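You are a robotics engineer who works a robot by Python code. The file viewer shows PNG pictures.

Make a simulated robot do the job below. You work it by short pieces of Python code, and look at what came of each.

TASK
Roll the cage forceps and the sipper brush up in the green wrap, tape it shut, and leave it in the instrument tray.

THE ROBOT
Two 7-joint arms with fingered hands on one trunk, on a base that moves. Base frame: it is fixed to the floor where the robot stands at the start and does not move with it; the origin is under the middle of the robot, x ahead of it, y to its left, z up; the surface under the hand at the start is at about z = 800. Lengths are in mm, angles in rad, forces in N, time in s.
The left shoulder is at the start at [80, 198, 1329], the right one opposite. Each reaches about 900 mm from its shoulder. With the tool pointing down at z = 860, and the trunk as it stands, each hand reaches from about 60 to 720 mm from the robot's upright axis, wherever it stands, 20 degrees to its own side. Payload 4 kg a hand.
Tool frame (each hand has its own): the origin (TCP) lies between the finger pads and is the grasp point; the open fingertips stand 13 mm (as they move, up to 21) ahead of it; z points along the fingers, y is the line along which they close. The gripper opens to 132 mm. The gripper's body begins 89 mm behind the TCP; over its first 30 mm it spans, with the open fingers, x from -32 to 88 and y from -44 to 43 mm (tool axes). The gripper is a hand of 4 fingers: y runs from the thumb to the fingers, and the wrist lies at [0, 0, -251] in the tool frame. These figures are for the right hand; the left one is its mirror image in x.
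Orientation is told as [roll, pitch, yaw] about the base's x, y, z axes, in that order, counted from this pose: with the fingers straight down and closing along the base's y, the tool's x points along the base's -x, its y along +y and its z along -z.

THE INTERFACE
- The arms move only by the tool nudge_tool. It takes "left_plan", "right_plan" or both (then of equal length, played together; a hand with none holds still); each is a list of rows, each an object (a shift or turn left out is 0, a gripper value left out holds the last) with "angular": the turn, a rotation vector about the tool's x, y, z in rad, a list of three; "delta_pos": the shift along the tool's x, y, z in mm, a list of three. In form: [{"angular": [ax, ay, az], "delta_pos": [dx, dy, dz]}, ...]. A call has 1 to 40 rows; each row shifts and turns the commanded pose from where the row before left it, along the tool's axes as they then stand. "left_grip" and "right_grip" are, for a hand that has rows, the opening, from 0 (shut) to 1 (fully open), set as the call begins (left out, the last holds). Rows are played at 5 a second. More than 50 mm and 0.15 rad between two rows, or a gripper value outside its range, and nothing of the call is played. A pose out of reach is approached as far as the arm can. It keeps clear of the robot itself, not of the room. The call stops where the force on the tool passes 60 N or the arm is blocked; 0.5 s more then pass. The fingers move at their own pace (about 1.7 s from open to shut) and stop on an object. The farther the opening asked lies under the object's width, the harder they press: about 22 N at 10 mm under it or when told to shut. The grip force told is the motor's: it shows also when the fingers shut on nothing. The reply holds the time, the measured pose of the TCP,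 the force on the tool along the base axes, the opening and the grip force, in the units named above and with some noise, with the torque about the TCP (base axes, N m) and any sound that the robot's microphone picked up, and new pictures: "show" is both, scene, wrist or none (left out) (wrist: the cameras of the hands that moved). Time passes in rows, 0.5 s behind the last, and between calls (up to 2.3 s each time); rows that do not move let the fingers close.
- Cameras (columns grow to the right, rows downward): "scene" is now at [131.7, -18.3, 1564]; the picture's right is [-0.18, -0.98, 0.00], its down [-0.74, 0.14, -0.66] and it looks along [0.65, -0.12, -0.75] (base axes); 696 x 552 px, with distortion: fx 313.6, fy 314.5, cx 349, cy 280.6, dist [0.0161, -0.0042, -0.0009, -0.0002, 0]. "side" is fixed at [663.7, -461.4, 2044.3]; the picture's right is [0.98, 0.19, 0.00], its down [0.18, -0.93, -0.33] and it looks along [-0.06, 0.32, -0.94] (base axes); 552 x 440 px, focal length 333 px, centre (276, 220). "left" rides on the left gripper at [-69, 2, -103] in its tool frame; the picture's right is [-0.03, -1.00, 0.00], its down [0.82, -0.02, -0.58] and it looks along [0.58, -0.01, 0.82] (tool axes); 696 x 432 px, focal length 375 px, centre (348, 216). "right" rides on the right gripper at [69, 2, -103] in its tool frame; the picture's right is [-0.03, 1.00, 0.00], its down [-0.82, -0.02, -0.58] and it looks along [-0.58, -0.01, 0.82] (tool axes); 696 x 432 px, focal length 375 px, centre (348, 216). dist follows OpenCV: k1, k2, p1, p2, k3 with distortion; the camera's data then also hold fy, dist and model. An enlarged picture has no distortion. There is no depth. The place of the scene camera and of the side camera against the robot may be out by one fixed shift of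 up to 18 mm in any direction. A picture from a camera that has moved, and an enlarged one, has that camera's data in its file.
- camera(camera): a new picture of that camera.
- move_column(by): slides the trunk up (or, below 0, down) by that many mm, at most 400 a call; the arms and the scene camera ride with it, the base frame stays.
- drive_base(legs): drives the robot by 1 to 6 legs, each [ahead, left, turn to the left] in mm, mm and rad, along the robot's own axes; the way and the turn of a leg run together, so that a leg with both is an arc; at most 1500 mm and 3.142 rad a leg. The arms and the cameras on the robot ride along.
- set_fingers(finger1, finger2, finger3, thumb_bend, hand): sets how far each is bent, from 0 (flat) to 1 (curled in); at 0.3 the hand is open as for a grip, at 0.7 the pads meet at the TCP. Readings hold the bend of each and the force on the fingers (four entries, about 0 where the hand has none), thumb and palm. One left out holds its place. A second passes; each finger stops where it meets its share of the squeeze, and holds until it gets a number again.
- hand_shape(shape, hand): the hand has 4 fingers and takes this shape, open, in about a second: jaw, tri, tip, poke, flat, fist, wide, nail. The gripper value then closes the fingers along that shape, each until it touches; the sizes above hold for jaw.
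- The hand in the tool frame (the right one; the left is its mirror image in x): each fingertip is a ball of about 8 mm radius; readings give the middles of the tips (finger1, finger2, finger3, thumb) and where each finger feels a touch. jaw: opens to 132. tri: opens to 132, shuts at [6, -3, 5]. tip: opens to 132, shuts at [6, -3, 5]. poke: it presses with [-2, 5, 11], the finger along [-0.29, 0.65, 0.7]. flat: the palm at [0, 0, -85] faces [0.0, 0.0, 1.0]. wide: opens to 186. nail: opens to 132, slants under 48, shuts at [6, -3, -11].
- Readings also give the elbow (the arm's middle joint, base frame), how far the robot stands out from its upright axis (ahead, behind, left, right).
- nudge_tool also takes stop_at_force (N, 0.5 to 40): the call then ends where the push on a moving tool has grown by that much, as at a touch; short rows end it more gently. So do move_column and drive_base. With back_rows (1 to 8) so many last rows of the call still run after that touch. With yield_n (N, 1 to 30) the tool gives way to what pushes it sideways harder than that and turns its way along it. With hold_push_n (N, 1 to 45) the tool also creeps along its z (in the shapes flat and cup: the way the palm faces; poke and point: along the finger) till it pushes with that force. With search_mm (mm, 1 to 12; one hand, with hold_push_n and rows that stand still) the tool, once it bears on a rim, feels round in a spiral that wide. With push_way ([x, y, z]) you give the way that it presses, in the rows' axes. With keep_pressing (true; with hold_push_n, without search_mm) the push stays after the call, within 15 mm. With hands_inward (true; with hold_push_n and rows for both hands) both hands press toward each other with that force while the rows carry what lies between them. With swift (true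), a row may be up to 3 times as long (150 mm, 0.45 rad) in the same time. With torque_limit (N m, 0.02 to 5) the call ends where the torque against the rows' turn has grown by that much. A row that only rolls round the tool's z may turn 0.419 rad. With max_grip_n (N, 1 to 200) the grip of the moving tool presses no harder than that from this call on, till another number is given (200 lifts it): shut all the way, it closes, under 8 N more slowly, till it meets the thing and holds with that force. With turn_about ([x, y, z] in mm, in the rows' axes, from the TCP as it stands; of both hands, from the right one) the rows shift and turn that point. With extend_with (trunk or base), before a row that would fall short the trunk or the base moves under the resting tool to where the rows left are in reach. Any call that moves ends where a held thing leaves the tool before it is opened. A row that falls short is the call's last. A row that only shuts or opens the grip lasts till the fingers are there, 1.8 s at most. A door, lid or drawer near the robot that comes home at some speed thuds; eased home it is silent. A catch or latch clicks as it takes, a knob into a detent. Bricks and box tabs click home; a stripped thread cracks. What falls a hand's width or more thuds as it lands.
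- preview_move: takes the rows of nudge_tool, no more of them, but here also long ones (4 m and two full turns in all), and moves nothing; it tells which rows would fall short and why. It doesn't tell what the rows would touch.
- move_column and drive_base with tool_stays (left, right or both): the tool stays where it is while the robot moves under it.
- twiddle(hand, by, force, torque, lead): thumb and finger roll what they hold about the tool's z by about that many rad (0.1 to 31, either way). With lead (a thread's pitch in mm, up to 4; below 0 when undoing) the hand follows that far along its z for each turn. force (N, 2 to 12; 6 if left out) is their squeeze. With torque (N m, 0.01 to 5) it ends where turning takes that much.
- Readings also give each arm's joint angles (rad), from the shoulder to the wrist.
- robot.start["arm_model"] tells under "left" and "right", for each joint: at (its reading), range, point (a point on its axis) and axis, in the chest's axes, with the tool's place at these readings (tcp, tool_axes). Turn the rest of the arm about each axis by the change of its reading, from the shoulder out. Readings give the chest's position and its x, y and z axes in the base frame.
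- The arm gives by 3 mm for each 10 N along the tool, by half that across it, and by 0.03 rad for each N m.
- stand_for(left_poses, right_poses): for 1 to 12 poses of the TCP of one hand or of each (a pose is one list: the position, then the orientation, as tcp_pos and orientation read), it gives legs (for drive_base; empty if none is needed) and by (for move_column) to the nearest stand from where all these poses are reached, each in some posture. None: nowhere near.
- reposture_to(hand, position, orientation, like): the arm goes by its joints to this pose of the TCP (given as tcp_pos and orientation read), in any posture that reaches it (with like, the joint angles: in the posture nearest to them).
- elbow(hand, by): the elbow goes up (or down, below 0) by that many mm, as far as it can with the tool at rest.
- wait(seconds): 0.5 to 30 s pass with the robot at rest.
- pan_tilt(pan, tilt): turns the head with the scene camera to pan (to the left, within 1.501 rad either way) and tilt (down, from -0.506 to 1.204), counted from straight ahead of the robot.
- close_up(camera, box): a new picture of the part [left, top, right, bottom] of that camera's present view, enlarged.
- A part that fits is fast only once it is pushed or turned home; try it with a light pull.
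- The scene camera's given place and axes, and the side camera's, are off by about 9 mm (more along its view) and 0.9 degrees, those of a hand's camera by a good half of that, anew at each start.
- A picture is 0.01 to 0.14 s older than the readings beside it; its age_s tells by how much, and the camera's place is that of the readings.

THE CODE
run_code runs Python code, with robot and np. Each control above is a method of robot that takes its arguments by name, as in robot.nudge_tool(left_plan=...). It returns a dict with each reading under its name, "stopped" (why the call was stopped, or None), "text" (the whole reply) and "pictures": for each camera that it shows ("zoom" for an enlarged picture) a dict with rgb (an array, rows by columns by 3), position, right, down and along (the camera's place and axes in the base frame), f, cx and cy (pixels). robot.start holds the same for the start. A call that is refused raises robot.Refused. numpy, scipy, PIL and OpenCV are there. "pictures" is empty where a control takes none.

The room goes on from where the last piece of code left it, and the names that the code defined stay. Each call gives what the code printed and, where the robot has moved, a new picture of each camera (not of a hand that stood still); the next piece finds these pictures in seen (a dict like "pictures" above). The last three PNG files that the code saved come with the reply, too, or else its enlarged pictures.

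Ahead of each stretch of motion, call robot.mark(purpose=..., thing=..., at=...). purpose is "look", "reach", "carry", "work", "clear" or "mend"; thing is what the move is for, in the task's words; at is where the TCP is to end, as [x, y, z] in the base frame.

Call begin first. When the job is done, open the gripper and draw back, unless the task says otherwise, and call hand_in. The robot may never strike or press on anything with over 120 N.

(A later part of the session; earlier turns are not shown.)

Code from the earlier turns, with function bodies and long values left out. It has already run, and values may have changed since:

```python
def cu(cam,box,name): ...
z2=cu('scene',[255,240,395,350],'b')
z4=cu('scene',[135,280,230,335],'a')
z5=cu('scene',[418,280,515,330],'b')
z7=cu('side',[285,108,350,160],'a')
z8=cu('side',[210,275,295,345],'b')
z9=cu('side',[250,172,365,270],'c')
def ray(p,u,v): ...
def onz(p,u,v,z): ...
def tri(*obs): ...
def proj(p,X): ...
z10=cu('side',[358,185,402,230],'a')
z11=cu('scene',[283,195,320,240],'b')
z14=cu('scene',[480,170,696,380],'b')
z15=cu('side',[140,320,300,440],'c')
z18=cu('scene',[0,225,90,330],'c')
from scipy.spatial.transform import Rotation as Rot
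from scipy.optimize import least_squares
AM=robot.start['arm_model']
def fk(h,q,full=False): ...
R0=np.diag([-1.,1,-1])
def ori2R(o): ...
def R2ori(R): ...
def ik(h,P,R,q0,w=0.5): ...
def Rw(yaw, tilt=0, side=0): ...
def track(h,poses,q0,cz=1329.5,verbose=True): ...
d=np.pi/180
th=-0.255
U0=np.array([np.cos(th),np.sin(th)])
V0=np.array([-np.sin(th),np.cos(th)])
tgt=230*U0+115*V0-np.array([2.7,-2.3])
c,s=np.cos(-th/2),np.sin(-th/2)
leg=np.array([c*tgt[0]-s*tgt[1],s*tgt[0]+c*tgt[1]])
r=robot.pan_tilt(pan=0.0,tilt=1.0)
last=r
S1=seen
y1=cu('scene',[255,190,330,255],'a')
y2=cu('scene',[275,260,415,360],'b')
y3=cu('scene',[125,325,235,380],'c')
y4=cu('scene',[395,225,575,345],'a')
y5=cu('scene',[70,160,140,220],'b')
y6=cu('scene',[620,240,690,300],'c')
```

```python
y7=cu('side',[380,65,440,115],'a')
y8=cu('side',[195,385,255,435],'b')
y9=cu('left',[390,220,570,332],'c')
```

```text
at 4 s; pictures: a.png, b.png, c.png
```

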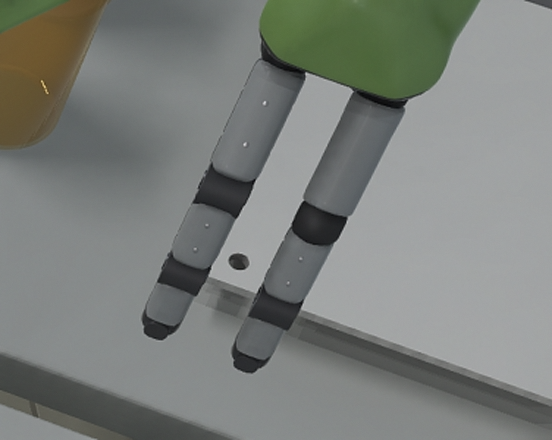

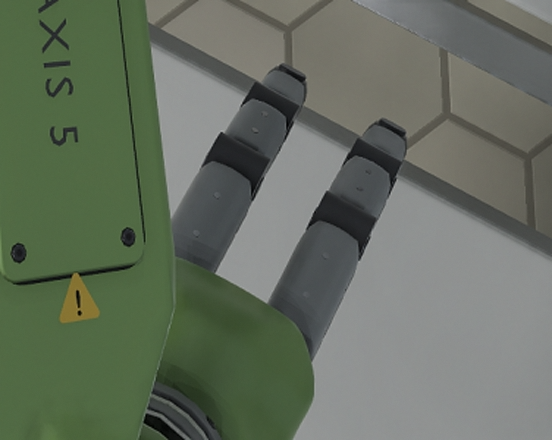

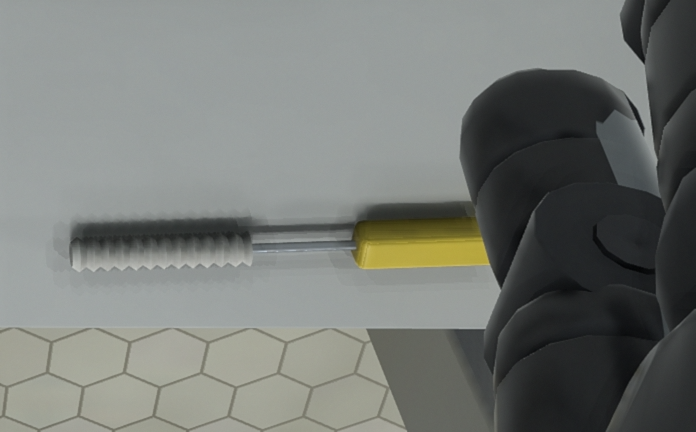

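```python
CAL={k:np.zeros(6) for k in ['scene','side','left','right']}
def cor(p,cam,c=None):
    c=CAL[cam] if c is None else c
    M=np.array([p['right'],p['down'],p['along']],float).T
    u_,_,vt=np.linalg.svd(M);M=u_@vt
    M2=M@Rot.from_rotvec(c[3:]).as_matrix()
    q=dict(p);q['position']=np.array(p['position'])+M@c[:3];q['right'],q['down'],q['along']=M2.T
    return q
def tipsW(r,h):
    return np.array(r[h+'_tcp_pos'])+np.array(r[h+'_fingertips'])@ori2R(r[h+'_orientation']).T
TL,TR,TR0,TL0=tipsW(last,'left'),tipsW(last,'right'),tipsW(robot.start,'right'),tipsW(robot.start,'left')
known=[('scene',y5,TL[2],(407,403)),('scene',y5,TL[3],(473,285)),('scene',y6,TR[1],(163,241)),('scene',y6,TR[0],(240,376)),
('side',y7,TL[2],(160,319)),('side',y7,TL[3],(251,353)),('side',y8,TR[0],(286,85)),('side',y8,TR[1],(385,139)),
('scene',z14,TR0[1],(351,302)),('scene',z14,TR0[0],(377,335)),('side',z15,TR0[0],(211,217)),('side',z15,TR0[1],(254,226)),
('scene',z18,TL0[3],(311,312)),('scene',z18,TL0[2],(268,392))]
for cam,p,X,uv in known: print(cam,proj(p,X),uv)
PL=S1['left'];PR=S1['right']
for X in TL: print('L',proj(PL,X))
for X in TR: print('R',proj(PR,X))
a=cu('left',[60,120,240,290],'a');b=cu('left',[480,130,660,300],'b');hl1,hl2=a,b
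```

```text
scene [313.35 486.51] (407, 403)
scene [380.32 368.27] (473, 285)
scene [ 94.8  335.04] (163, 241)
scene [174.99 463.9 ] (240, 376)
side [142.82 272.84] (160, 319)
side [229.97 304.93] (251, 353)
side [244.    50.68] (286, 85)
side [342.22 101.87] (385, 139)
scene [329.18 328.36] (351, 302)
scene [355.81 359.3 ] (377, 335)
side [199.19 198.2 ] (211, 217)
side [240.57 206.37] (254, 226)
scene [241.05 362.24] (311, 312)
scene [195.6  442.39] (268, 392)
L [112.57 139.9 ]
L [144.73 235.97]
L [547.98 244.14]
L [585.93 157.1 ]
R [581.96 147.84]
R [549.4  236.22]
R [149.07 245.16]
R [110.7  156.04]
at 4 s; pictures: a.png, b.png
```

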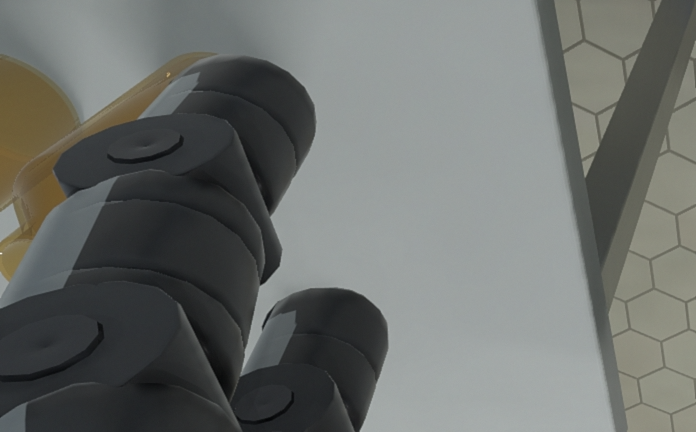

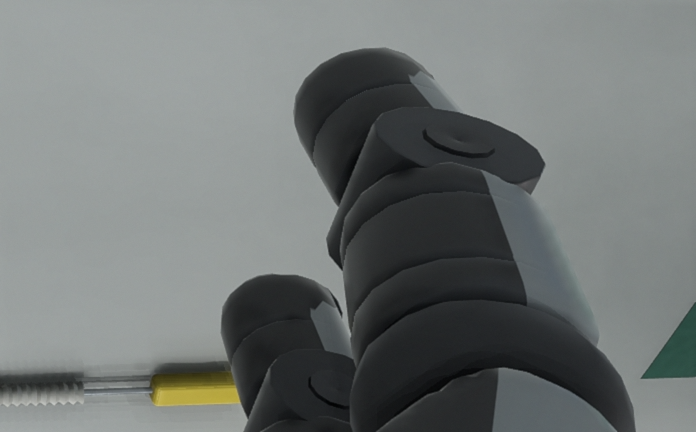

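```python
known+= [('left',hl1,TL[0],(243,128)),('left',hl1,TL[1],(331,343)),('left',hl2,TL[2],(279,331)),('left',hl2,TL[3],(367,120)),
('right',PR,TR[0],(581,147)),('right',PR,TR[1],(549,233)),('right',PR,TR[2],(169,241)),('right',PR,TR[3],(134,158))]
PTS={
'FL':[('scene',z2,(152,95)),('side',z9,(441,137)),('scene',y2,(97,93))],
'FR':[('scene',z2,(581,115)),('side',z9,(323,410)),('scene',y2,(608,90))],
'NR':[('scene',z2,(569,397)),('side',z9,(95,305)),('scene',y2,(643,472))],
'NL':[('scene',z2,(72,369)),('side',z9,(225,44)),('scene',y2,(53,474)),('left',hl2,(640,379))],
'btip':[('scene',z4,(72,286)),('side',z7,(347,72)),('scene',y3,(50,289)),('left',y9,(72,253))],
'bw1':[('scene',z4,(231,289)),('side',z7,(312,163)),('scene',y3,(219,279)),('left',y9,(251,247))],
'bend':[('scene',z4,(606,291)),('side',z7,(218,387)),('scene',y3,(618,257))],
'ftipN':[('scene',z5,(77,283)),('side',z8,(321,53)),('scene',y4,(296,441))],
'ftipF':[('scene',z5,(73,254)),('side',z8,(344,63)),('scene',y4,(291,421))],
'fend':[('scene',z5,(634,277)),('side',z8,(180,411)),('scene',y4,(638,415))],
'tTF':[('scene',z11,(450,114)),('side',z10,(213,325)),('scene',y1,(579,145))],
'tTN':[('side',z10,(153,284)),('scene',y1,(554,207))],
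'tBN':[('side',z10,(183,251)),('scene',y1,(432,313))],
'tBF':[('side',z10,(237,289)),('scene',y1,(459,255))],
'blF':[('scene',z11,(388,170)),('side',z10,(280,342)),('scene',y1,(516,170))],
'blN':[('side',z10,(119,224)),('scene',y1,(439,344))],
}
def bundle(PTS,known,flat=('FL','FR','NR','NL'),zknown=None):
    names=list(PTS);cams=list(CAL)
    X0=np.array([tri(*[(cor(p,c),*uv) for c,p,uv in PTS[n]])[0] for n in names])
    sig={'scene':[12,12,14,.012,.012,.012],'side':[12,12,14,.012,.012,.012],'left':[5,5,6,.008,.008,.008],'right':[5,5,6,.008,.008,.008]}
    def f(x):
        C=dict(zip(cams,x[:24].reshape(4,6)*[1,1,1,1e-3,1e-3,1e-3]));X=x[24:].reshape(-1,3);res=[]
        def e(c,p,P,uv,s):
            q=cor(p,c,C[c]);dist=(P-q['position'])@q['along']
            return (proj(q,P)-uv)*dist/q['f']/s
        for c,p,P,uv in known: res+=list(e(c,p,P,uv,1.5 if c in('scene','side') else 0.8))
        for n,P in zip(names,X):
            for c,p,uv in PTS[n]: res+=list(e(c,p,P,uv,1.2))
        zs=np.array([X[names.index(n),2] for n in flat]);res+=list((zs-(zs.mean() if zknown is None else zknown))/0.5)
        for c in cams: res+=list(C[c]/sig[c])
        return np.array(res)
    s=least_squares(f,np.r_[np.array([CAL[c]*[1,1,1,1e3,1e3,1e3] for c in cams]).ravel(),X0.ravel()],loss='soft_l1')
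    for c,v in zip(cams,s.x[:24].reshape(4,6)): CAL[c]=v*[1,1,1,1e-3,1e-3,1e-3];print(c,v)
    print('rms',np.sqrt(np.mean(s.fun**2)),np.abs(s.fun).max())
    return dict(zip(names,s.x[24:].reshape(-1,3)))
XP=bundle(PTS,known)
# work frame: origin under the robot as it stands, u ahead, v left
O=np.array([250.,54.,0]);TH=-0.256
RWB=Rot.from_euler('z',TH).as_matrix()
def W(X): return (np.array(X,float)-O)@RWB
def B(w): return RWB@np.array(w,float)+O
for n,X in XP.items(): print(n,X,W(X))
```

```text
scene [-9.43 20.48 -3.13  0.35 -9.13  2.73]
side [-4.7  -9.97 -8.25  6.34 -5.77  2.98]
left [ 3.57 -7.9  -4.69 -7.05 -0.8   6.99]
right [-3.35  0.81 -6.8  -1.08 -2.38  1.85]
rms 0.6463257524485825 2.1526155979308172
FL [812.41  68.93 882.68] [540.3  156.86 882.68]
FR [ 748.54 -182.88  882.62] [ 542.28 -102.92  882.62]
NR [ 553.03 -131.6   882.53] [ 340.15 -102.82  882.53]
NL [617.05 120.21 882.55] [338.32 156.99 882.55]
btip [687.52 436.52 889.41] [326.4  480.84 889.41]
bw1 [677.38 381.65 888.63] [330.49 425.19 888.63]
bend [652.82 251.81 885.87] [339.6  293.36 885.87]
ftipN [ 560.9  -291.83  889.08] [ 388.34 -255.84  889.08]
ftipF [ 573.93 -294.96  888.51] [ 401.73 -255.57  888.51]
fend [ 525.91 -489.1   890.7 ] [ 404.44 -455.53  890.7 ]
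tTF [ 898.19  -24.87 1006.32] [ 647.03   87.83 1006.32]
tTN [ 876.71  -13.34 1006.34] [ 623.33   93.54 1006.34]
tBN [897.45  24.48 952.01] [633.82 135.39 952.01]
tBF [917.62  12.86 952.94] [656.28 129.25 952.94]
blF [931.4   -9.45 968.18] [675.27 111.16 968.18]
blN [871.01  24.56 966.8 ] [608.23 128.77 966.8 ]
at 4 s; pictures: none, as the robot has not moved
```

```python
from scipy.interpolate import PchipInterpolator
def pose(h,r=None):
    r=last if r is None else r
    return W(r[h+'_tcp_pos']),RWB.T@ori2R(r[h+'_orientation'])
def ang(R):
    # yaw, tilt, side of Rw
    e=Rot.from_matrix(R@R0.T).as_euler('YXZ')
    return np.array([e[2],e[0],e[1]])/d
def p6(h,r=None):
    P,R=pose(h,r);return np.r_[P,ang(R)]
def toPR(p): return np.array(p[:3],float),Rw(p[3]*d,p[4]*d,p[5]*d)
def rows_from(seq):
    out=[]
    for a,b in zip(seq[:-1],seq[1:]):
        Pa,Ra=toPR(a);Pb,Rb=toPR(b)
        out.append({'delta_pos':[float(x) for x in Ra.T@(Pb-Pa)],'angular':[float(x) for x in Rot.from_matrix(Ra.T@Rb).as_rotvec()]})
    return out
def spline(p0,wps):
    # wps: list of (rows, pose6)
    t=np.cumsum([0]+[w[0] for w in wps]);Y=np.array([p0]+[np.array(w[1],float) for w in wps])
    if len(wps)==1:
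        s=np.arange(t[-1]+1)/t[-1]
        if t[-1]>=5: s=0.5*s+0.5*(1-np.cos(np.pi*s))/2
        return [Y[0]+(Y[1]-Y[0])*k for k in s]
    return list(PchipInterpolator(t,Y)(np.arange(t[-1]+1)))
def st(r=None):
    r=last if r is None else r
    print('t',r['t'],'stopped',r['stopped'])
    for h in ['left','right']:
        print(h[0],p6(h,r),'F',np.array(r[h+'_ft_force'])@RWB,'w',r[h+'_gripper_width'],'g',r[h+'_grip_force'],'ff',r[h+'_finger forces'])
        print('   tips',W(tipsW(r,h)).round(1).tolist(),'tz',np.array(r[h+'_fingertips'])[:,2].mean().round(1))
    ex=[l for l in r['text'].split('\n') if not l.startswith(('left_','right_','t:','trunk','robot x','stands out','chest','head'))]
    if ex: print(ex)
LOG=[]
def plan(L=None,R=None):
    kw={}
    for h,w in (('left',L),('right',R)):
        if w is not None: kw[h+'_plan']=rows_from(spline(p6(h),w))
    return kw
def go(L=None,R=None,quiet=False,**k):
    global last
    last=robot.nudge_tool(**plan(L,R),**k);LOG.append(last)
    if not quiet: st()
    return last
def pv(L=None,R=None):
    kw=plan(L,R)
    for k,v in kw.items(): print(k,len(v),'max',max(np.linalg.norm(x['delta_pos']) for x in v),max(np.linalg.norm(x['angular']) for x in v))
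    r=robot.preview_move(**kw);print(r['text']);return r
def mark(p,thing,w): robot.mark(purpose=p,thing=thing,at=[float(x) for x in B(w[:3])])
st()
LW=[(17,[450,470,1040,-135,0,0]),(17,[335.5,352,950,-266,0,0])]
RW=[(17,[440,-520,985,45,0,0]),(17,[400,-352,950,92.7,0,0])]
pv(LW,RW)
```

```text
t 3.8 stopped None
l [ 577.66  560.64 1103.8    -0.     -0.06   -0.06] F [-0.12  0.07  0.5 ] w 132.1 g 0.1 ff [0.0, 0.0, 0.1, 0.0, 0.0, 0.0]
   tips [[596.9, 634.6, 1098.3], [559.7, 635.0, 1099.0], [560.0, 487.0, 1099.1], [595.6, 487.1, 1099.3]] tz 4.9
r [ 472.4  -669.81  986.      0.11    0.11    0.06] F [-0.99 -0.57 -0.6 ] w 132.1 g 0.0 ff [0.0, 0.1, 0.1, 0.0, 0.0, 0.0]
   tips [[454.6, -596.0, 981.9], [490.4, -595.5, 980.8], [491.0, -744.1, 980.9], [454.1, -743.8, 981.4]] tz 4.8
left_plan 34 max 11.67390290607769 0.1405339007848457
right_plan 34 max 11.126317931071231 0.050334147951823005
left hand would fall short: row 32, 34 (row 32: the arm would meet the robot's body; short by 11.0 mm and 0.14 rad; the last pose is in reach with the trunk moved by 50.0 mm; with extend_with the robot looks for a place from which the rows are in reach)
left fingertips at the last pose, as now bent (base frame): [[592.0, 341.0, 945.0], [586.0, 306.0, 945.0], [731.0, 279.0, 945.0], [738.0, 314.0, 945.0]]
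right fingertips at the last pose, as now bent (base frame): [[471.0, -388.0, 946.0], [479.0, -353.0, 946.0], [624.0, -384.0, 946.0], [616.0, -419.0, 946.0]]
at 4 s; pictures: scene, side
```

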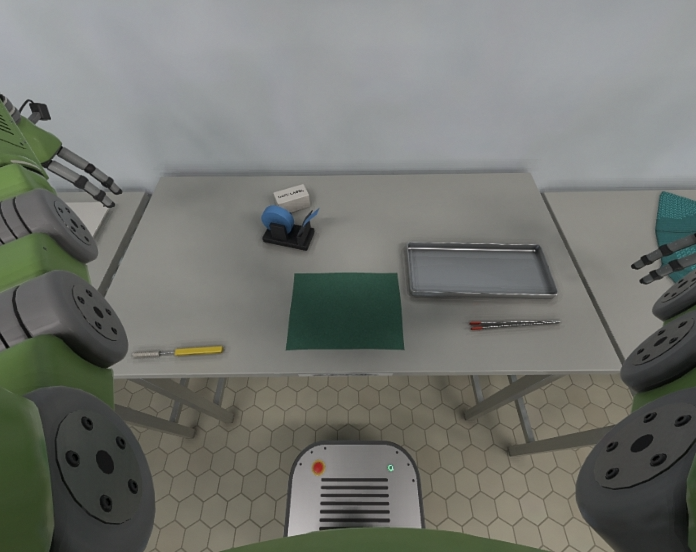

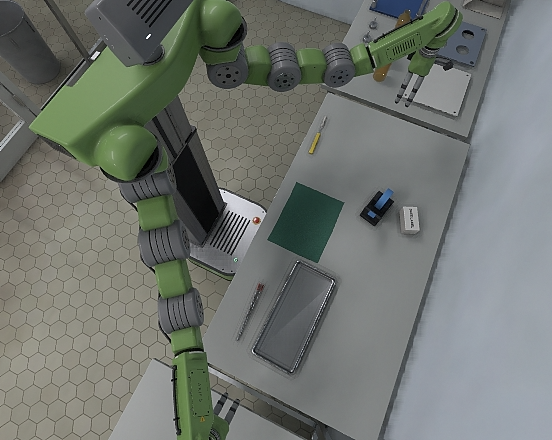

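```python
def pvl(L=None,R=None,dz=0,du=0):
    kw={}
    for h,w in (('left',L),('right',R)):
        if w is not None: kw[h+'_plan']=rows_from([p6(h)]+[np.array(x,float)+[du,0,-dz,0,0,0] for x in w])
    r=robot.preview_move(**kw);print('\n'.join(l for l in r['text'].split('\n') if 'fingertips' not in l))
def seqs():
    L=[[450,470,1040,-135,0,0],[335,352,950,-266,0,0],[335,352,897,-266,0,0],[340,330,950,-266,0,0],[400,0,950,-270,0,0],[400,0,900,-270,0,0],[360,95,920,-270,0,0],[360,95,897,-270,0,0],[420,95,897,-270,-35,0],[450,95,897,-270,0,0],[480,95,897,-270,30,0],[500,95,897,-270,45,0],[500,95,897,-270,55,0]]
    R=[[440,-520,985,45,0,0],[400,-352,950,92,0,0],[400,-352,897,92,0,0],[420,27-200,950,90,0,0],[420,-180,950,90,0,0],[400,-160,950,90,0,0],[360,-41,920,90,0,0],[360,-41,897,90,0,0],[420,-41,897,90,-35,0],[450,-41,897,90,0,0],[480,-41,897,90,30,0],[500,-41,897,90,45,0],[500,-41,897,90,55,0]]
    return L,R
for dz,du in [(0,0),(60,0),(95,0),(60,40)]:
    print('---',dz,du);pvl(*seqs(),dz=dz,du=du)
```

```text
--- 0 0
left hand would fall short: row 2, 4, 5, 6, 7, 8, 12, 13 (row 2: the arm would meet the robot's body; short by 35.0 mm and 0.419 rad; no clear posture reaches the last pose from here; it does with the base 212.0 mm ahead and 212.0 to the left; it does with the tool turned by [-0.14, -0.506, 0.0] rad about the base axes; with extend_with the robot looks for a place from which the rows are in reach)
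right hand would fall short: row 12, 13 (row 12: the arm is stretched; short by 7.0 mm and 0.087 rad; no clear posture reaches the last pose from here; it does with the base 318.0 mm ahead and -318.0 to the left and the trunk moved by -150.0; it does with the tool turned by [-0.14, -0.506, 0.0] rad about the base axes; with extend_with the robot looks for a place from which the rows are in reach)
--- 60 0
left hand would fall short: row 12, 13 (row 12: the arm is stretched; short by 10.0 mm and 0.14 rad; no clear posture reaches the last pose from here; it does with the base 300.0 mm ahead and 0.0 to the left; it does with the tool turned by [-0.14, -0.506, 0.0] rad about the base axes; with extend_with the robot looks for a place from which the rows are in reach)
right hand would fall short: row 12, 13 (row 12: the arm is stretched; short by 12.0 mm and 0.157 rad; no clear posture reaches the last pose from here; it does with the base 300.0 mm ahead and 0.0 to the left; with extend_with the robot looks for a place from which the rows are in reach)
--- 95 0
left hand would fall short: row 2, 12, 13 (row 2: the arm would meet the robot's body; short by 43.0 mm and 0.524 rad; no clear posture reaches the last pose from here; it does with the base 200.0 mm ahead and 0.0 to the left; with extend_with the robot looks for a place from which the rows are in reach)
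right hand would fall short: row 12, 13 (row 12: the arm is stretched; short by 17.0 mm and 0.227 rad; no clear posture reaches the last pose from here; it does with the base 200.0 mm ahead and 0.0 to the left; with extend_with the robot looks for a place from which the rows are in reach)
--- 60 40
left hand would fall short: row 12, 13 (row 12: the arm is stretched; short by 19.0 mm and 0.262 rad; no clear posture reaches the last pose from here; it does with the base 450.0 mm ahead and 0.0 to the left; with extend_with the robot looks for a place from which the rows are in reach)
right hand would fall short: row 12, 13 (row 12: the arm is stretched; short by 21.0 mm and 0.279 rad; no clear posture reaches the last pose from here; it does with the base 450.0 mm ahead and 0.0 to the left; with extend_with the robot looks for a place from which the rows are in reach)
at 4 s; pictures: scene, side
```

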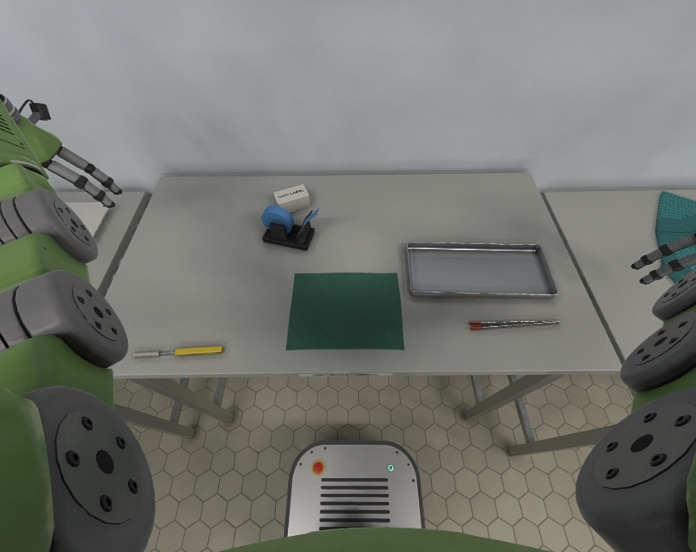

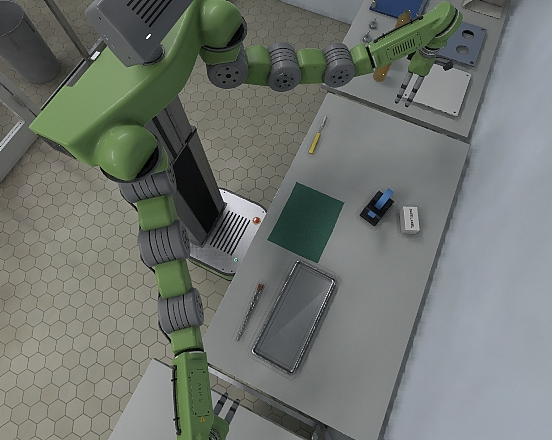

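```python
mark('reach','sipper brush and cage forceps',[335.5,352,940])
last=robot.move_column(by=60)
LW=[(17,[460,470,1070,-135,0,0]),(17,[335.5,352,940,-266,0,0])]
RW=[(17,[440,-520,1010,45,0,0]),(17,[400,-352,940,92.7,0,0])]
r=robot.preview_move(**plan(LW,RW));print(r['text'])
if 'fall short' not in r['text']:
    go(LW,RW,left_grip=0.26,right_grip=0.26)
```

```text
left hand would fall short: row 31 (row 31: the arm would meet the robot's body; short by 4.0 mm and 0.035 rad; another posture of the arm reaches the last pose; with extend_with the robot looks for a place from which the rows are in reach)
left fingertips at the last pose, as now bent (base frame): [[592.0, 342.0, 935.0], [586.0, 306.0, 935.0], [731.0, 279.0, 935.0], [738.0, 314.0, 935.0]]
right fingertips at the last pose, as now bent (base frame): [[471.0, -389.0, 935.0], [478.0, -354.0, 935.0], [623.0, -384.0, 935.0], [615.0, -420.0, 935.0]]
at 5 s; pictures: scene, right, left, side
```

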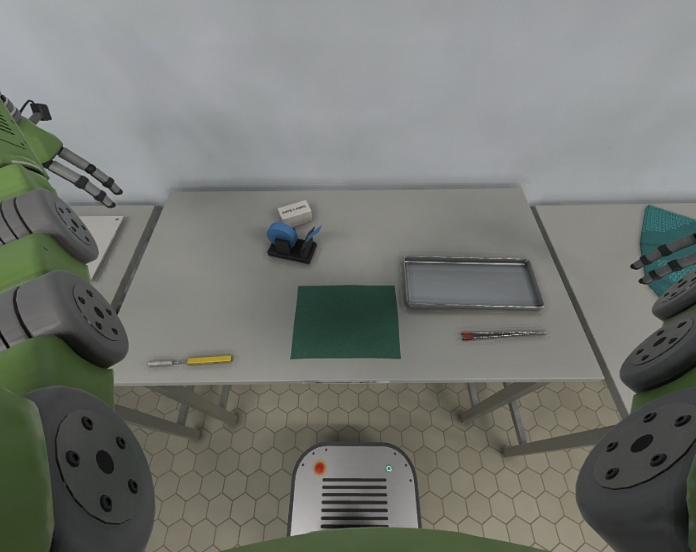

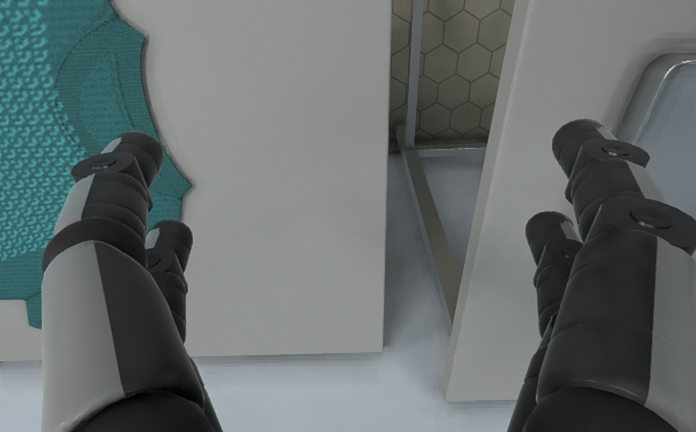

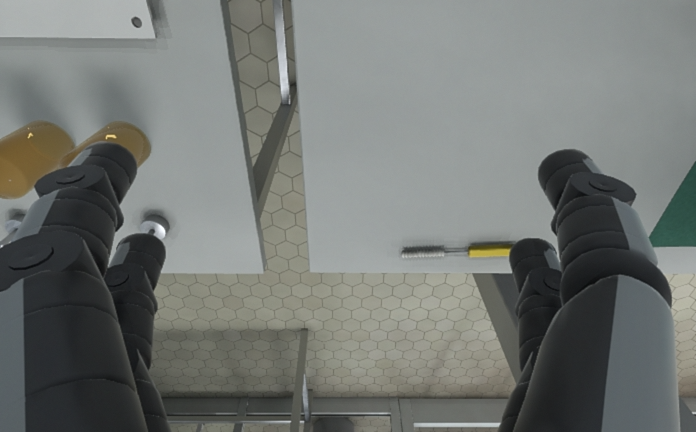

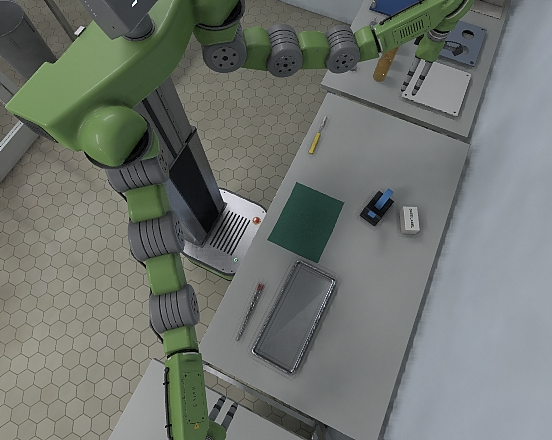

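```python
cands=[[(17,[480,450,1020,-140,0,0]),(17,[335.5,352,935,-266,0,0])],
[(20,[470,420,990,-165,0,0]),(16,[335.5,352,935,-266,0,0])],
[(24,[450,400,965,-195,0,0]),(12,[335.5,352,930,-266,0,0])],
[(17,[430,480,1040,-135,0,0]),(17,[335.5,352,930,-266,0,0])]]
for LW in cands:
    n=sum(w[0] for w in LW)
    RW=[(17,[440,-520,1010,45,0,0]),(n-17,[400,-352,935,92.7,0,0])]
    try: r=robot.preview_move(**plan(LW,RW))
    except Exception as e: print(e);continue
    print(r['text'].split('\n')[0], max(np.linalg.norm(x['angular']) for x in plan(LW)['left_plan']))
    if 'fall short' not in r['text']:
        go(LW,RW,left_grip=0.26,right_grip=0.26);break
```

```text
left hand would fall short: row 32 (row 32: the arm would meet the robot's body; short by 11.0 mm and 0.122 rad; another posture of the arm reaches the last pose; with extend_with the robot looks for a place from which the rows are in reach) 0.15051781111749132
left hand would fall short: row 34 (row 34: the arm would meet the robot's body; short by 10.0 mm and 0.087 rad; another posture of the arm reaches the last pose; with extend_with the robot looks for a place from which the rows are in reach) 0.16188352238499318
left hand would fall short: row 36 (row 36: the arm would meet the robot's body; short by 10.0 mm and 0.087 rad; another posture of the arm reaches the last pose; with extend_with the robot looks for a place from which the rows are in reach) 0.16637892993777867
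left hand would fall short: row 30 (row 30: the arm would meet the robot's body; short by 6.0 mm and 0.07 rad; another posture of the arm reaches the last pose; with extend_with the robot looks for a place from which the rows are in reach) 0.1405339007848457
at 5 s; pictures: scene, side
```

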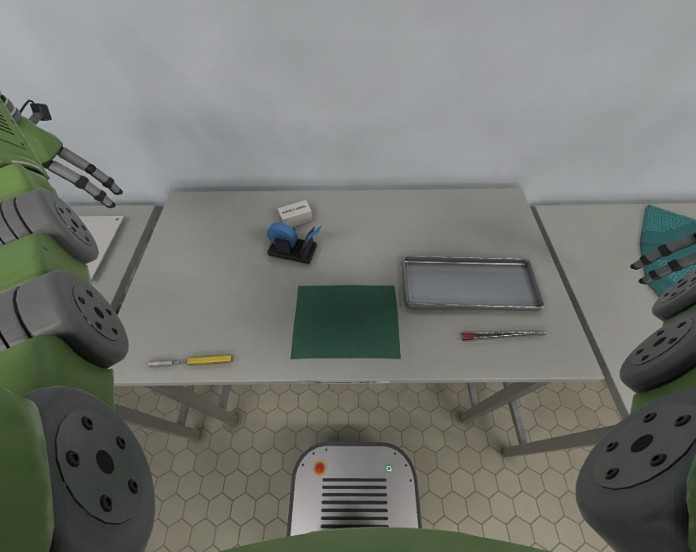

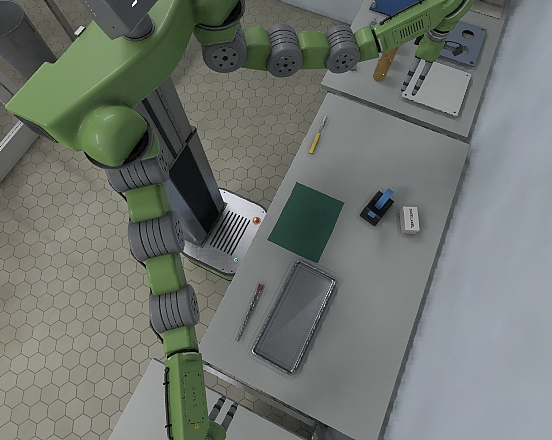

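```python
LW=[(17,[460,470,1070,-135,0,0]),(17,[335.5,352,938,-266,0,0])]
RW=[(17,[440,-520,1010,45,0,0]),(17,[400,-352,938,92.7,0,0])]
go(LW,RW,left_grip=0.26,right_grip=0.26)
print(last['left_joint angles'],last['right_joint angles'],last['left_fingertips'],last['right_fingertips'],last['chest position'])
```

```text
t 12.2 stopped stopped in row 32 (right hand): the arm was blocked; the commanded pose is now the measured one
l [365.22 382.23 972.5  122.1   -0.74   0.33] F [ 0.49 -0.29 -1.5 ] w 33.2 g 0.1 ff [0.1, 0.0, 0.0, 0.0, 0.0, 0.0]
   tips [[335.0, 384.1, 967.2], [354.2, 353.7, 966.7], [395.8, 380.4, 968.2], [376.9, 410.4, 966.7]] tz 5.3
r [ 407.85 -390.04  957.5    82.22   -0.19   -0.31] F [-0.15  0.17  0.5 ] w 34.7 g 0.0 ff [0.1, 0.1, 0.0, 0.0, 0.1, 0.0]
   tips [[380.8, -404.2, 952.2], [385.5, -368.2, 952.5], [434.8, -374.8, 952.9], [431.1, -411.6, 952.1]] tz 5.1
["left hand out of reach, approached as far as the arm can: row 32 (row 32: the arm would meet the robot's body; short by 12.0 mm and 0.122 rad)", "left joints allow a turn about the tool's z of: [0.0, -4.189]", "right joints allow a turn about the tool's z of: [4.538, -1.745]", 'the left upper arm leant on something, up to 115 N', 'hardest press of base, trunk or arm so far: 113 N', 'stops so far: 1', 'stopped in row 32 (right hand): the arm was blocked; the commanded pose is now the measured one']
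[0.562, -0.766, 1.623, 0.965, 2.316, 2.279, -0.831] [0.527, -0.195, 0.815, 1.414, 1.95, 2.744, -1.581] [[-17.7, 24.7, 4.9], [18.3, 24.6, 5.5], [17.8, -24.9, 4.7], [-17.7, -24.8, 6.1]] [[17.7, 24.9, 5.3], [-18.6, 25.1, 4.8], [-18.8, -24.6, 4.6], [18.2, -25.9, 5.6]] [246.8, 57.3, 1385.9]
at 12 s; hardest press of base, trunk or arm so far: 113 N; pictures: scene, right, left, side
```

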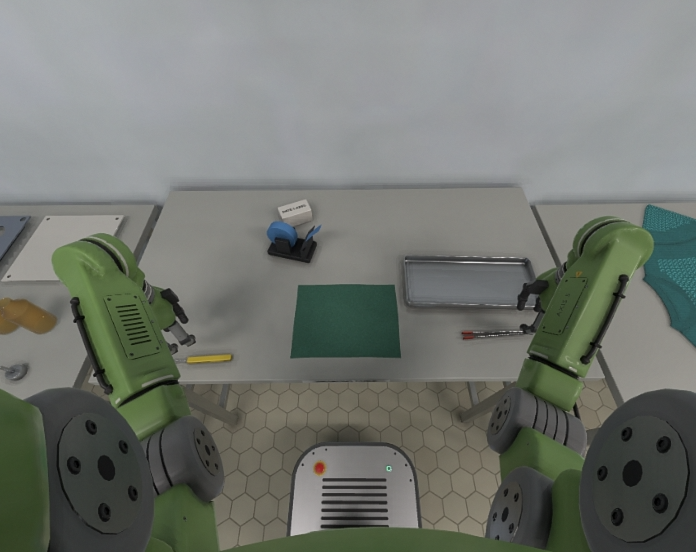

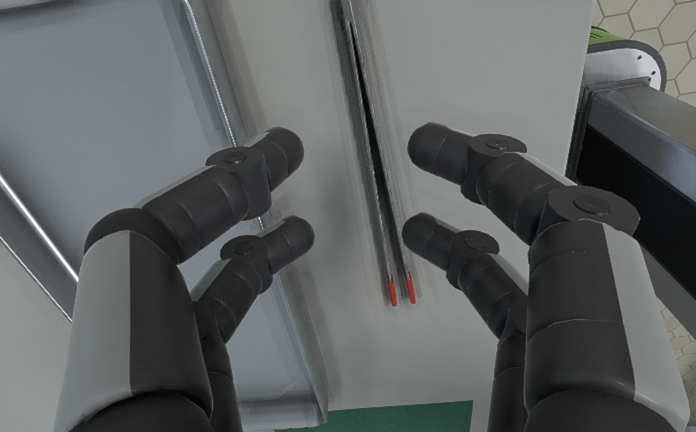

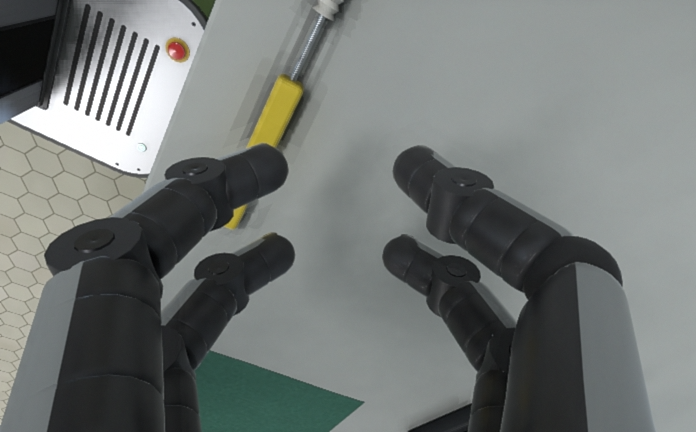

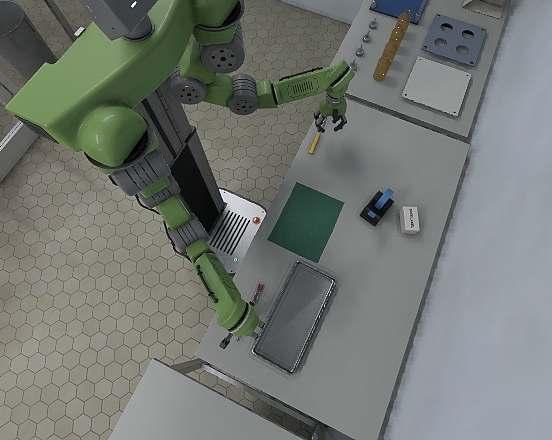

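```python
def chestW(r=None):
    r=last if r is None else r
    return W(r['chest position']),RWB.T@np.array(r['chest axes']).T
print(chestW(),last['robot x, y, heading'],last['left_elbow'],W(last['left_elbow']),W(last['right_elbow']))
def toChest(p,dc=(0,0,0)):
    C,Rc=chestW();P,R=toPR(p);return Rc.T@(P-C-np.array(dc)),Rc.T@R
for h in ['left','right']:
    q=np.array(last[h+'_joint angles']);P,R,pts=fk(h,q,True);print(h,P,toChest(p6(h))[0]);print(np.array(pts).round(0))
def ikj3(h,p,j3,q0,dc=(0,0,0)):
    P,R=toChest(p,dc);rg=np.array(AM[h]['range'])
    def f(q):
        a,b=fk(h,q);return np.r_[a-P,300*Rot.from_matrix(b@R.T).as_rotvec(),30*(q[2]-j3)]
    s=least_squares(f,np.clip(q0,rg[:,0]+.031,rg[:,1]-.031),bounds=(rg[:,0]+.03,rg[:,1]-.03));return s.x,np.linalg.norm(s.fun[:6])
for p in [[335.5,352,938,-266,0,0],[335.5,352,895,-266,0,0],[335.5,352,895,-266,-15,0]]:
    print(p)
    for j3 in [1.6,1.3,1.0,0.7,0.4]:
        q,e=ikj3('left',p,j3,np.array(last['left_joint angles']));pts=fk('left',q,True)[2]
        print(j3,q,round(e,1),pts[2].round(0),pts[3].round(0))
```

```text
(array([  -3.93,    2.38, 1385.9 ]), array([[ 1., -0.,  0.],
       [ 0.,  1., -0.],
       [-0.,  0.,  1.]])) [243.4, 54.7, -0.256] [406.4, 239.4, 1183.8] [ 104.36  218.96 1183.8 ] [ 152.95 -241.54 1107.  ]
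left [ 366.22  379.48 -412.98] [ 370.08  379.34 -413.04]
[[  76.  198.  100.]
 [  76.  198.    0.]
 [ -22.  136. -121.]
 [ 105.  216. -203.]
 [ 193.  271. -214.]
 [ 363.  378. -162.]
 [ 364.  379. -232.]]
right [ 409.57 -391.51 -426.2 ] [ 411.85 -392.98 -427.83]
[[  76. -197.  100.]
 [  76. -197.    1.]
 [  48. -181. -164.]
 [ 158. -245. -280.]
 [ 248. -297. -268.]
 [ 408. -390. -175.]
 [ 408. -390. -245.]]
[335.5, 352, 938, -266, 0, 0]
1.6 [ 0.52 -0.93  1.6   1.06  2.4   2.15 -1.2 ] 0.0 [ -41.  131. -100.] [  74.  196. -209.]
1.3 [ 0.52 -0.76  1.3   1.31  2.26  2.35 -1.33] 0.0 [ -24.  140. -121.] [  77.  198. -247.]
1.0 [ 0.52 -0.59  1.    1.54  2.1   2.57 -1.49] 0.0 [  -4.  152. -140.] [  83.  202. -279.]
0.7 [ 0.52 -0.41  0.7   1.75  1.89  2.81 -1.7 ] 0.0 [  18.  165. -154.] [  91.  206. -304.]
0.4 [ 0.52 -0.36  0.6   1.82  1.87  2.83 -1.72] 3.7 [  25.  168. -157.] [  90.  206. -311.]
[335.5, 352, 895, -266, 0, 0]
1.6 [ 0.52 -0.93  1.6   0.92  2.51  1.94 -1.08] 0.0 [ -40.  131. -101.] [  75.  197. -209.]
1.3 [ 0.52 -0.78  1.3   1.19  2.41  2.12 -1.18] 0.0 [ -26.  139. -119.] [  74.  196. -247.]
1.0 [ 0.52 -0.62  1.    1.43  2.31  2.29 -1.29] 0.0 [  -8.  150. -137.] [  76.  197. -279.]
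0.7 [ 0.52 -0.45  0.7   1.65  2.2   2.45 -1.4 ] 0.0 [  13.  162. -151.] [  80.  200. -305.]
0.4 [ 0.52 -0.28  0.4   1.85  2.09  2.58 -1.5 ] 0.0 [  36.  174. -161.] [  84.  202. -324.]
[335.5, 352, 895, -266, -15, 0]
1.6 [ 0.65 -1.12  1.51  1.19  2.81  1.64 -1.09] 0.8 [-44. 106. -73.] [  33.  165. -215.]
1.3 [ 0.65 -1.    1.3   1.36  2.76  1.75 -1.13] 0.0 [-36. 112. -91.] [  31.  163. -240.]
1.0 [ 0.65 -0.82  1.    1.59  2.69  1.9  -1.18] 0.0 [ -21.  124. -115.] [  32.  164. -273.]
0.7 [ 0.65 -0.64  0.7   1.79  2.62  2.02 -1.23] 0.0 [  -3.  137. -135.] [  34.  166. -300.]
0.4 [ 0.65 -0.46  0.4   1.98  2.57  2.12 -1.27] 0.0 [  17.  153. -150.] [  38.  168. -320.]
at 12 s; hardest press of base, trunk or arm so far: 113 N; pictures: none, as the robot has not moved
```

```python
q0=np.array(last['left_joint angles'])
qT,e=ikj3('left',[335.5,352,930,-266,0,0],0.72,q0);print(qT,e)
C,Rc=chestW()
for s in np.linspace(0,1,7):
    P,R,pts=fk('left',q0+(qT-q0)*s,True);print(C+Rc@P,ang(Rc@R),pts[2].round(0))
S2=seen;last2=last
a1=cu('left',[180,0,400,240],'a');a2=cu('right',[270,0,480,320],'b')
```

```text
[ 0.52 -0.43  0.72  1.72  1.99  2.7  -1.61] 5.512181046862297e-13
[361.36 382.37 972.56] [122.02  -0.7    0.27] [ -22.  136. -121.]
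[357.36 379.11 962.04] [117.07  -0.08   0.33] [ -17.  140. -127.]
[353.12 375.02 952.76] [112.26   0.36   0.34] [ -11.  145. -133.]
[348.72 370.18 944.81] [107.56   0.59   0.31] [  -5.  149. -139.]
[344.25 364.66 938.29] [102.96   0.61   0.23] [   2.  154. -144.]
[339.81 358.56 933.32] [98.44  0.42  0.13] [   9.  158. -148.]
[335.5  352.   929.99] [94. -0. -0.] [  16.  163. -153.]
at 12 s; hardest press of base, trunk or arm so far: 113 N; pictures: a.png, b.png
```

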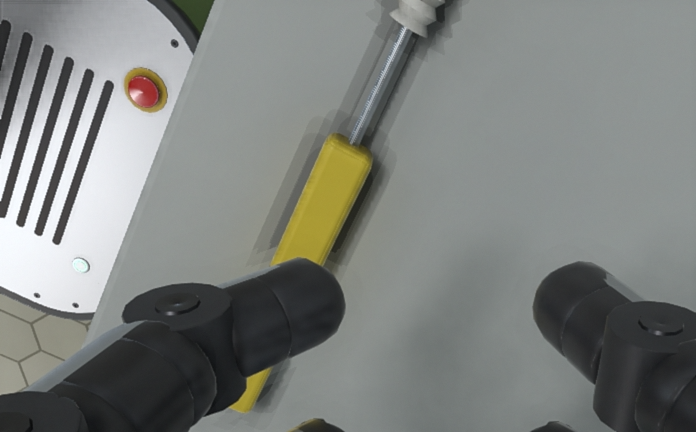

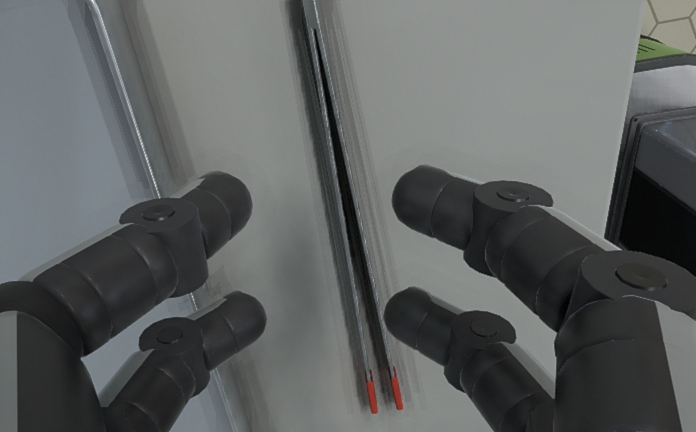

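```python
TL2,TR2=tipsW(last2,'left'),tipsW(last2,'right')
known+=[('left',a1,TL2[0],(298,304)),('left',a1,TL2[3],(579,307)),('left',S2['left'],TL2[1],(273,255)),('left',S2['left'],TL2[2],(405,256)),
('right',a2,TR2[3],(217,205)),('right',a2,TR2[0],(426,199)),('right',a2,TR2[2],(240,319)),('right',a2,TR2[1],(411,314))]
PTS['bw1'].append(('left',a1,(408,30)))
PTS['bw0']=[('left',a1,(356,142)),('left',y9,(356,244)),('scene',y3,(314,273)),('side',z7,(293,213))]
PTS['ftipN'].append(('right',a2,(400,408)));PTS['ftipF'].append(('right',a2,(375,412)))
PTS['FL'].append(('left',S2['left'],(364,402)));PTS['NR'].append(('right',S2['right'],(473,400)))
XP=bundle(PTS,known)
for n,X in XP.items(): print(n,W(X))
print('forceps crotch',W(onz(cor(a2,'right'),315,30,891)), 'handle top', W(onz(cor(a1,'left'),350,150,893)),W(onz(cor(a1,'left'),242,408,893)))
```

```text
scene [-7.94 21.5  -2.87  2.28 -9.92  3.  ]
side [-4.42 -9.63 -7.88  6.42 -6.37  2.74]
left [  3.39  -8.27  -4.39 -10.23   2.49   6.16]
right [ -2.21  -0.59  -6.99 -18.59  -4.3    1.6 ]
rms 0.7516101443462636 2.3233451132386955
FL [539.4  155.41 884.23]
FR [ 541.92 -103.58  884.03]
NR [ 340.37 -103.58  883.81]
NL [338.26 155.72 883.97]
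btip [326.31 479.25 890.7 ]
bw1 [330.53 423.28 890.28]
bend [339.44 291.81 887.44]
ftipN [ 388.24 -256.32  889.92]
ftipF [ 401.38 -255.86  890.06]
fend [ 404.49 -455.68  891.37]
tTF [ 646.42   86.77 1007.69]
tTN [ 622.79   92.5  1007.53]
tBN [633.22 134.25 953.46]
tBF [655.64 128.12 954.42]
blF [674.55 110.05 969.8 ]
blN [607.68 127.65 968.14]
bw0 [333.39 392.11 891.33]
forceps crotch [ 403.6  -437.43  891.  ] handle top [332.89 389.85 893.  ] [342.95 294.69 893.  ]
at 12 s; hardest press of base, trunk or arm so far: 113 N; pictures: none, as the robot has not moved
```

```python
def rep(h,p,like,**k):
    global last
    P,R=toPR(p)
    last=robot.reposture_to(hand=h,position=[float(x) for x in B(P)],orientation=[float(x) for x in R2ori(RWB@R)],like=[float(x) for x in like]);LOG.append(last);st()
    print(last[h+'_joint angles'])
mark('mend','sipper brush',[335.7,355,930])
rep('left',[335.7,355,930,93.6,0,0],qT)
```

```text
t 12.9 stopped stopped (left hand): the arm was blocked (arm near the robot's body); the commanded pose is now the measured one
l [365.63 382.24 972.5  122.1   -0.64   0.27] F [ 0.24  0.27 -0.2 ] w 33.2 g 0.0 ff [0.1, 0.1, 0.0, 0.1, 0.0, 0.1]
   tips [[335.4, 384.1, 967.3], [354.6, 353.7, 966.7], [396.2, 380.4, 968.1], [377.3, 410.4, 966.7]] tz 5.3
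r [ 407.85 -390.04  957.4    82.22   -0.07   -0.3 ] F [-0.05 -0.22  0.2 ] w 34.7 g 0.2 ff [0.0, 0.1, 0.0, 0.0, 0.0, 0.0]
   tips [[380.8, -404.2, 952.1], [385.5, -368.2, 952.5], [434.8, -374.8, 952.8], [431.1, -411.6, 951.9]] tz 5.1
['the left upper arm leant on something, up to 43 N', 'hardest press of base, trunk or arm so far: 113 N', 'stops so far: 2', "stopped (left hand): the arm was blocked (arm near the robot's body); the commanded pose is now the measured one"]
[0.562, -0.764, 1.625, 0.963, 2.316, 2.281, -0.831]
at 13 s; hardest press of base, trunk or arm so far: 113 N; pictures: scene, side
```

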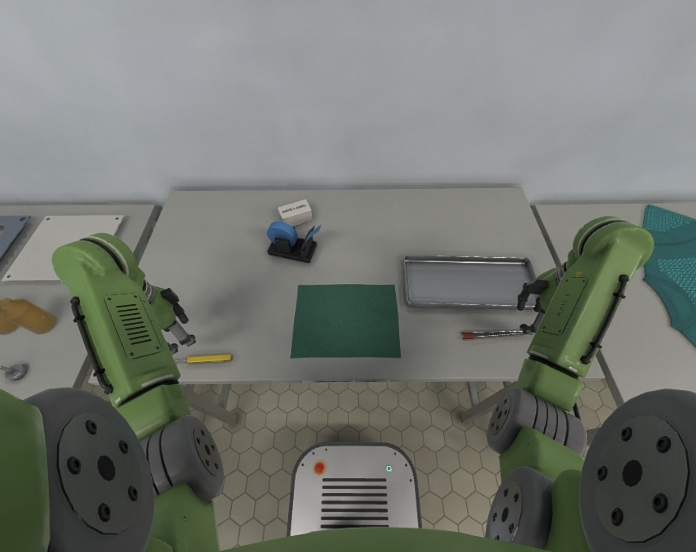

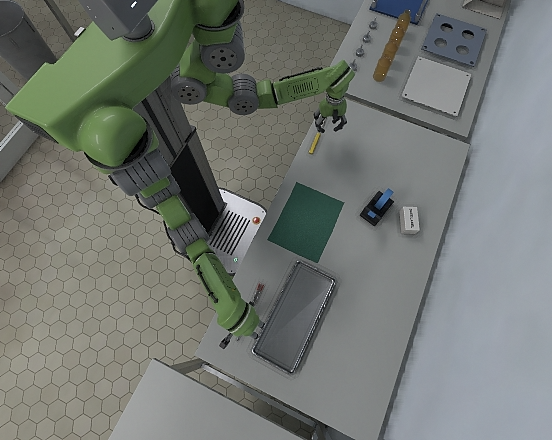

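```python
p=cu('side',[120,0,290,135],'a')
q0=np.array(last['left_joint angles'])
def sim(h,seq,q0,dc=(0,0,0),pr=True,step=1):
    q=np.array(q0);out=[]
    for i,p in enumerate(seq):
        P,R=toChest(p,dc);q,e=ik(h,P,R,q,w=2);pts=fk(h,q,True)[2];out.append((q,e,pts))
        if pr and (i%step==0 or i==len(seq)-1): print(i,np.round(p),q,round(e,1),'J3',pts[2].round(0),'J4',pts[3].round(0))
    return out
p0=p6('left')
for dp in [[30,0,0],[0,-30,0],[0,30,0],[0,0,30],[0,0,-30],[30,-30,0]]:
    o=sim('left',[p0,p0+np.r_[dp,0,0,0]],q0,pr=False);print(dp,o[1][0]-o[0][0],o[1][2][2]-o[0][2][2],o[1][2][3]-o[0][2][3])
pv([(4,p0+[35,-10,0,0,0,0])])
```

```text
[30, 0, 0] [-0.04  0.14 -0.05 -0.09 -0.    0.    0.04] [ 14.11  13.49 -14.97] [23.4  11.27 -0.47]
[0, -30, 0] [-0.08 -0.07  0.    0.08 -0.01  0.01  0.07] [-11.88   3.81   8.25] [-11.44  -9.24  -2.2 ]
[0, 30, 0] [ 0.07  0.09 -0.02 -0.08  0.01 -0.01 -0.07] [13.56 -0.15 -9.32] [11.88 11.92  1.57]
[0, 0, 30] [-0.    0.03  0.    0.07 -0.12  0.18 -0.12] [ 2.86  1.78 -2.98] [4.65 2.88 1.1 ]
[0, 0, -30] [ 0.    0.03 -0.09  0.01  0.06 -0.09  0.06] [ 3.07  1.88 -3.19] [ -1.61  -1.02 -12.76]
[30, -30, 0] [-0.12  0.07 -0.04 -0.03 -0.01  0.01  0.11] [ 2.26 15.64 -8.01] [13.33  1.35 -2.22]
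left_plan 4 max 9.100137361600646 0.0
every row is in reach
left fingertips at the last pose, as now bent (base frame): [[702.0, 322.0, 967.0], [713.0, 287.0, 967.0], [760.0, 302.0, 968.0], [750.0, 337.0, 967.0]]
at 13 s; hardest press of base, trunk or arm so far: 113 N; pictures: scene, side, a.png
```

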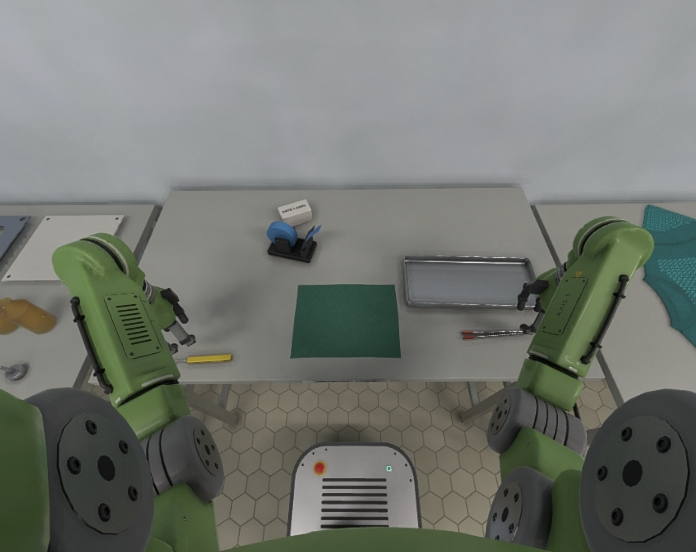

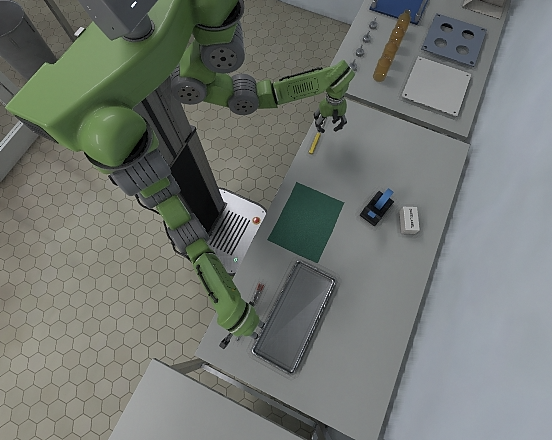

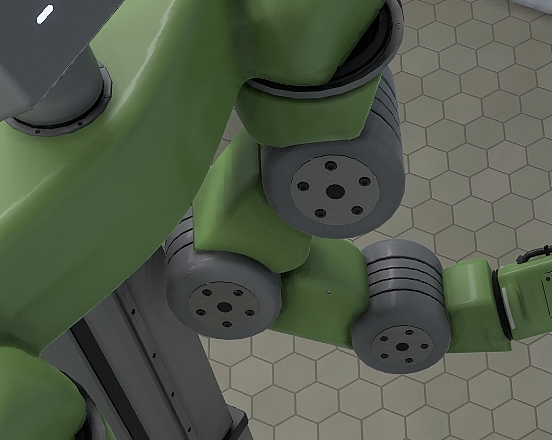

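```python
p0=p6('left')
mark('mend','left arm off the trunk',p0+[35,-5,0,0,0,0])
go(L=[(4,p0+[35,-5,0,0,0,0])])
print(last['left_joint angles'])
```

```text
t 14.5 stopped None
l [400.32 375.3  972.5  122.1   -0.64   0.27] F [-0.53  0.07  0.1 ] w 33.2 g 0.0 ff [0.0, 0.0, 0.0, 0.0, 0.0, 0.0]
   tips [[370.0, 377.2, 967.3], [389.3, 346.7, 966.7], [430.9, 373.5, 968.1], [412.0, 403.5, 966.7]] tz 5.3
r [ 407.66 -390.09  957.4    82.22   -0.19   -0.31] F [-0.26  1.38 -0.3 ] w 34.7 g 0.1 ff [0.0, 0.0, 0.0, 0.0, 0.0, 0.0]
   tips [[380.6, -404.3, 952.1], [385.3, -368.3, 952.4], [434.6, -374.8, 952.8], [430.9, -411.7, 952.0]] tz 5.1
["left joints allow a turn about the tool's z of: [2.269, -4.189]", 'hardest press of base, trunk or arm so far: 113 N', 'stops so far: 2']
[0.499, -0.597, 1.538, 0.909, 2.283, 2.328, -0.799]
at 15 s; hardest press of base, trunk or arm so far: 113 N; pictures: scene, left, side
```

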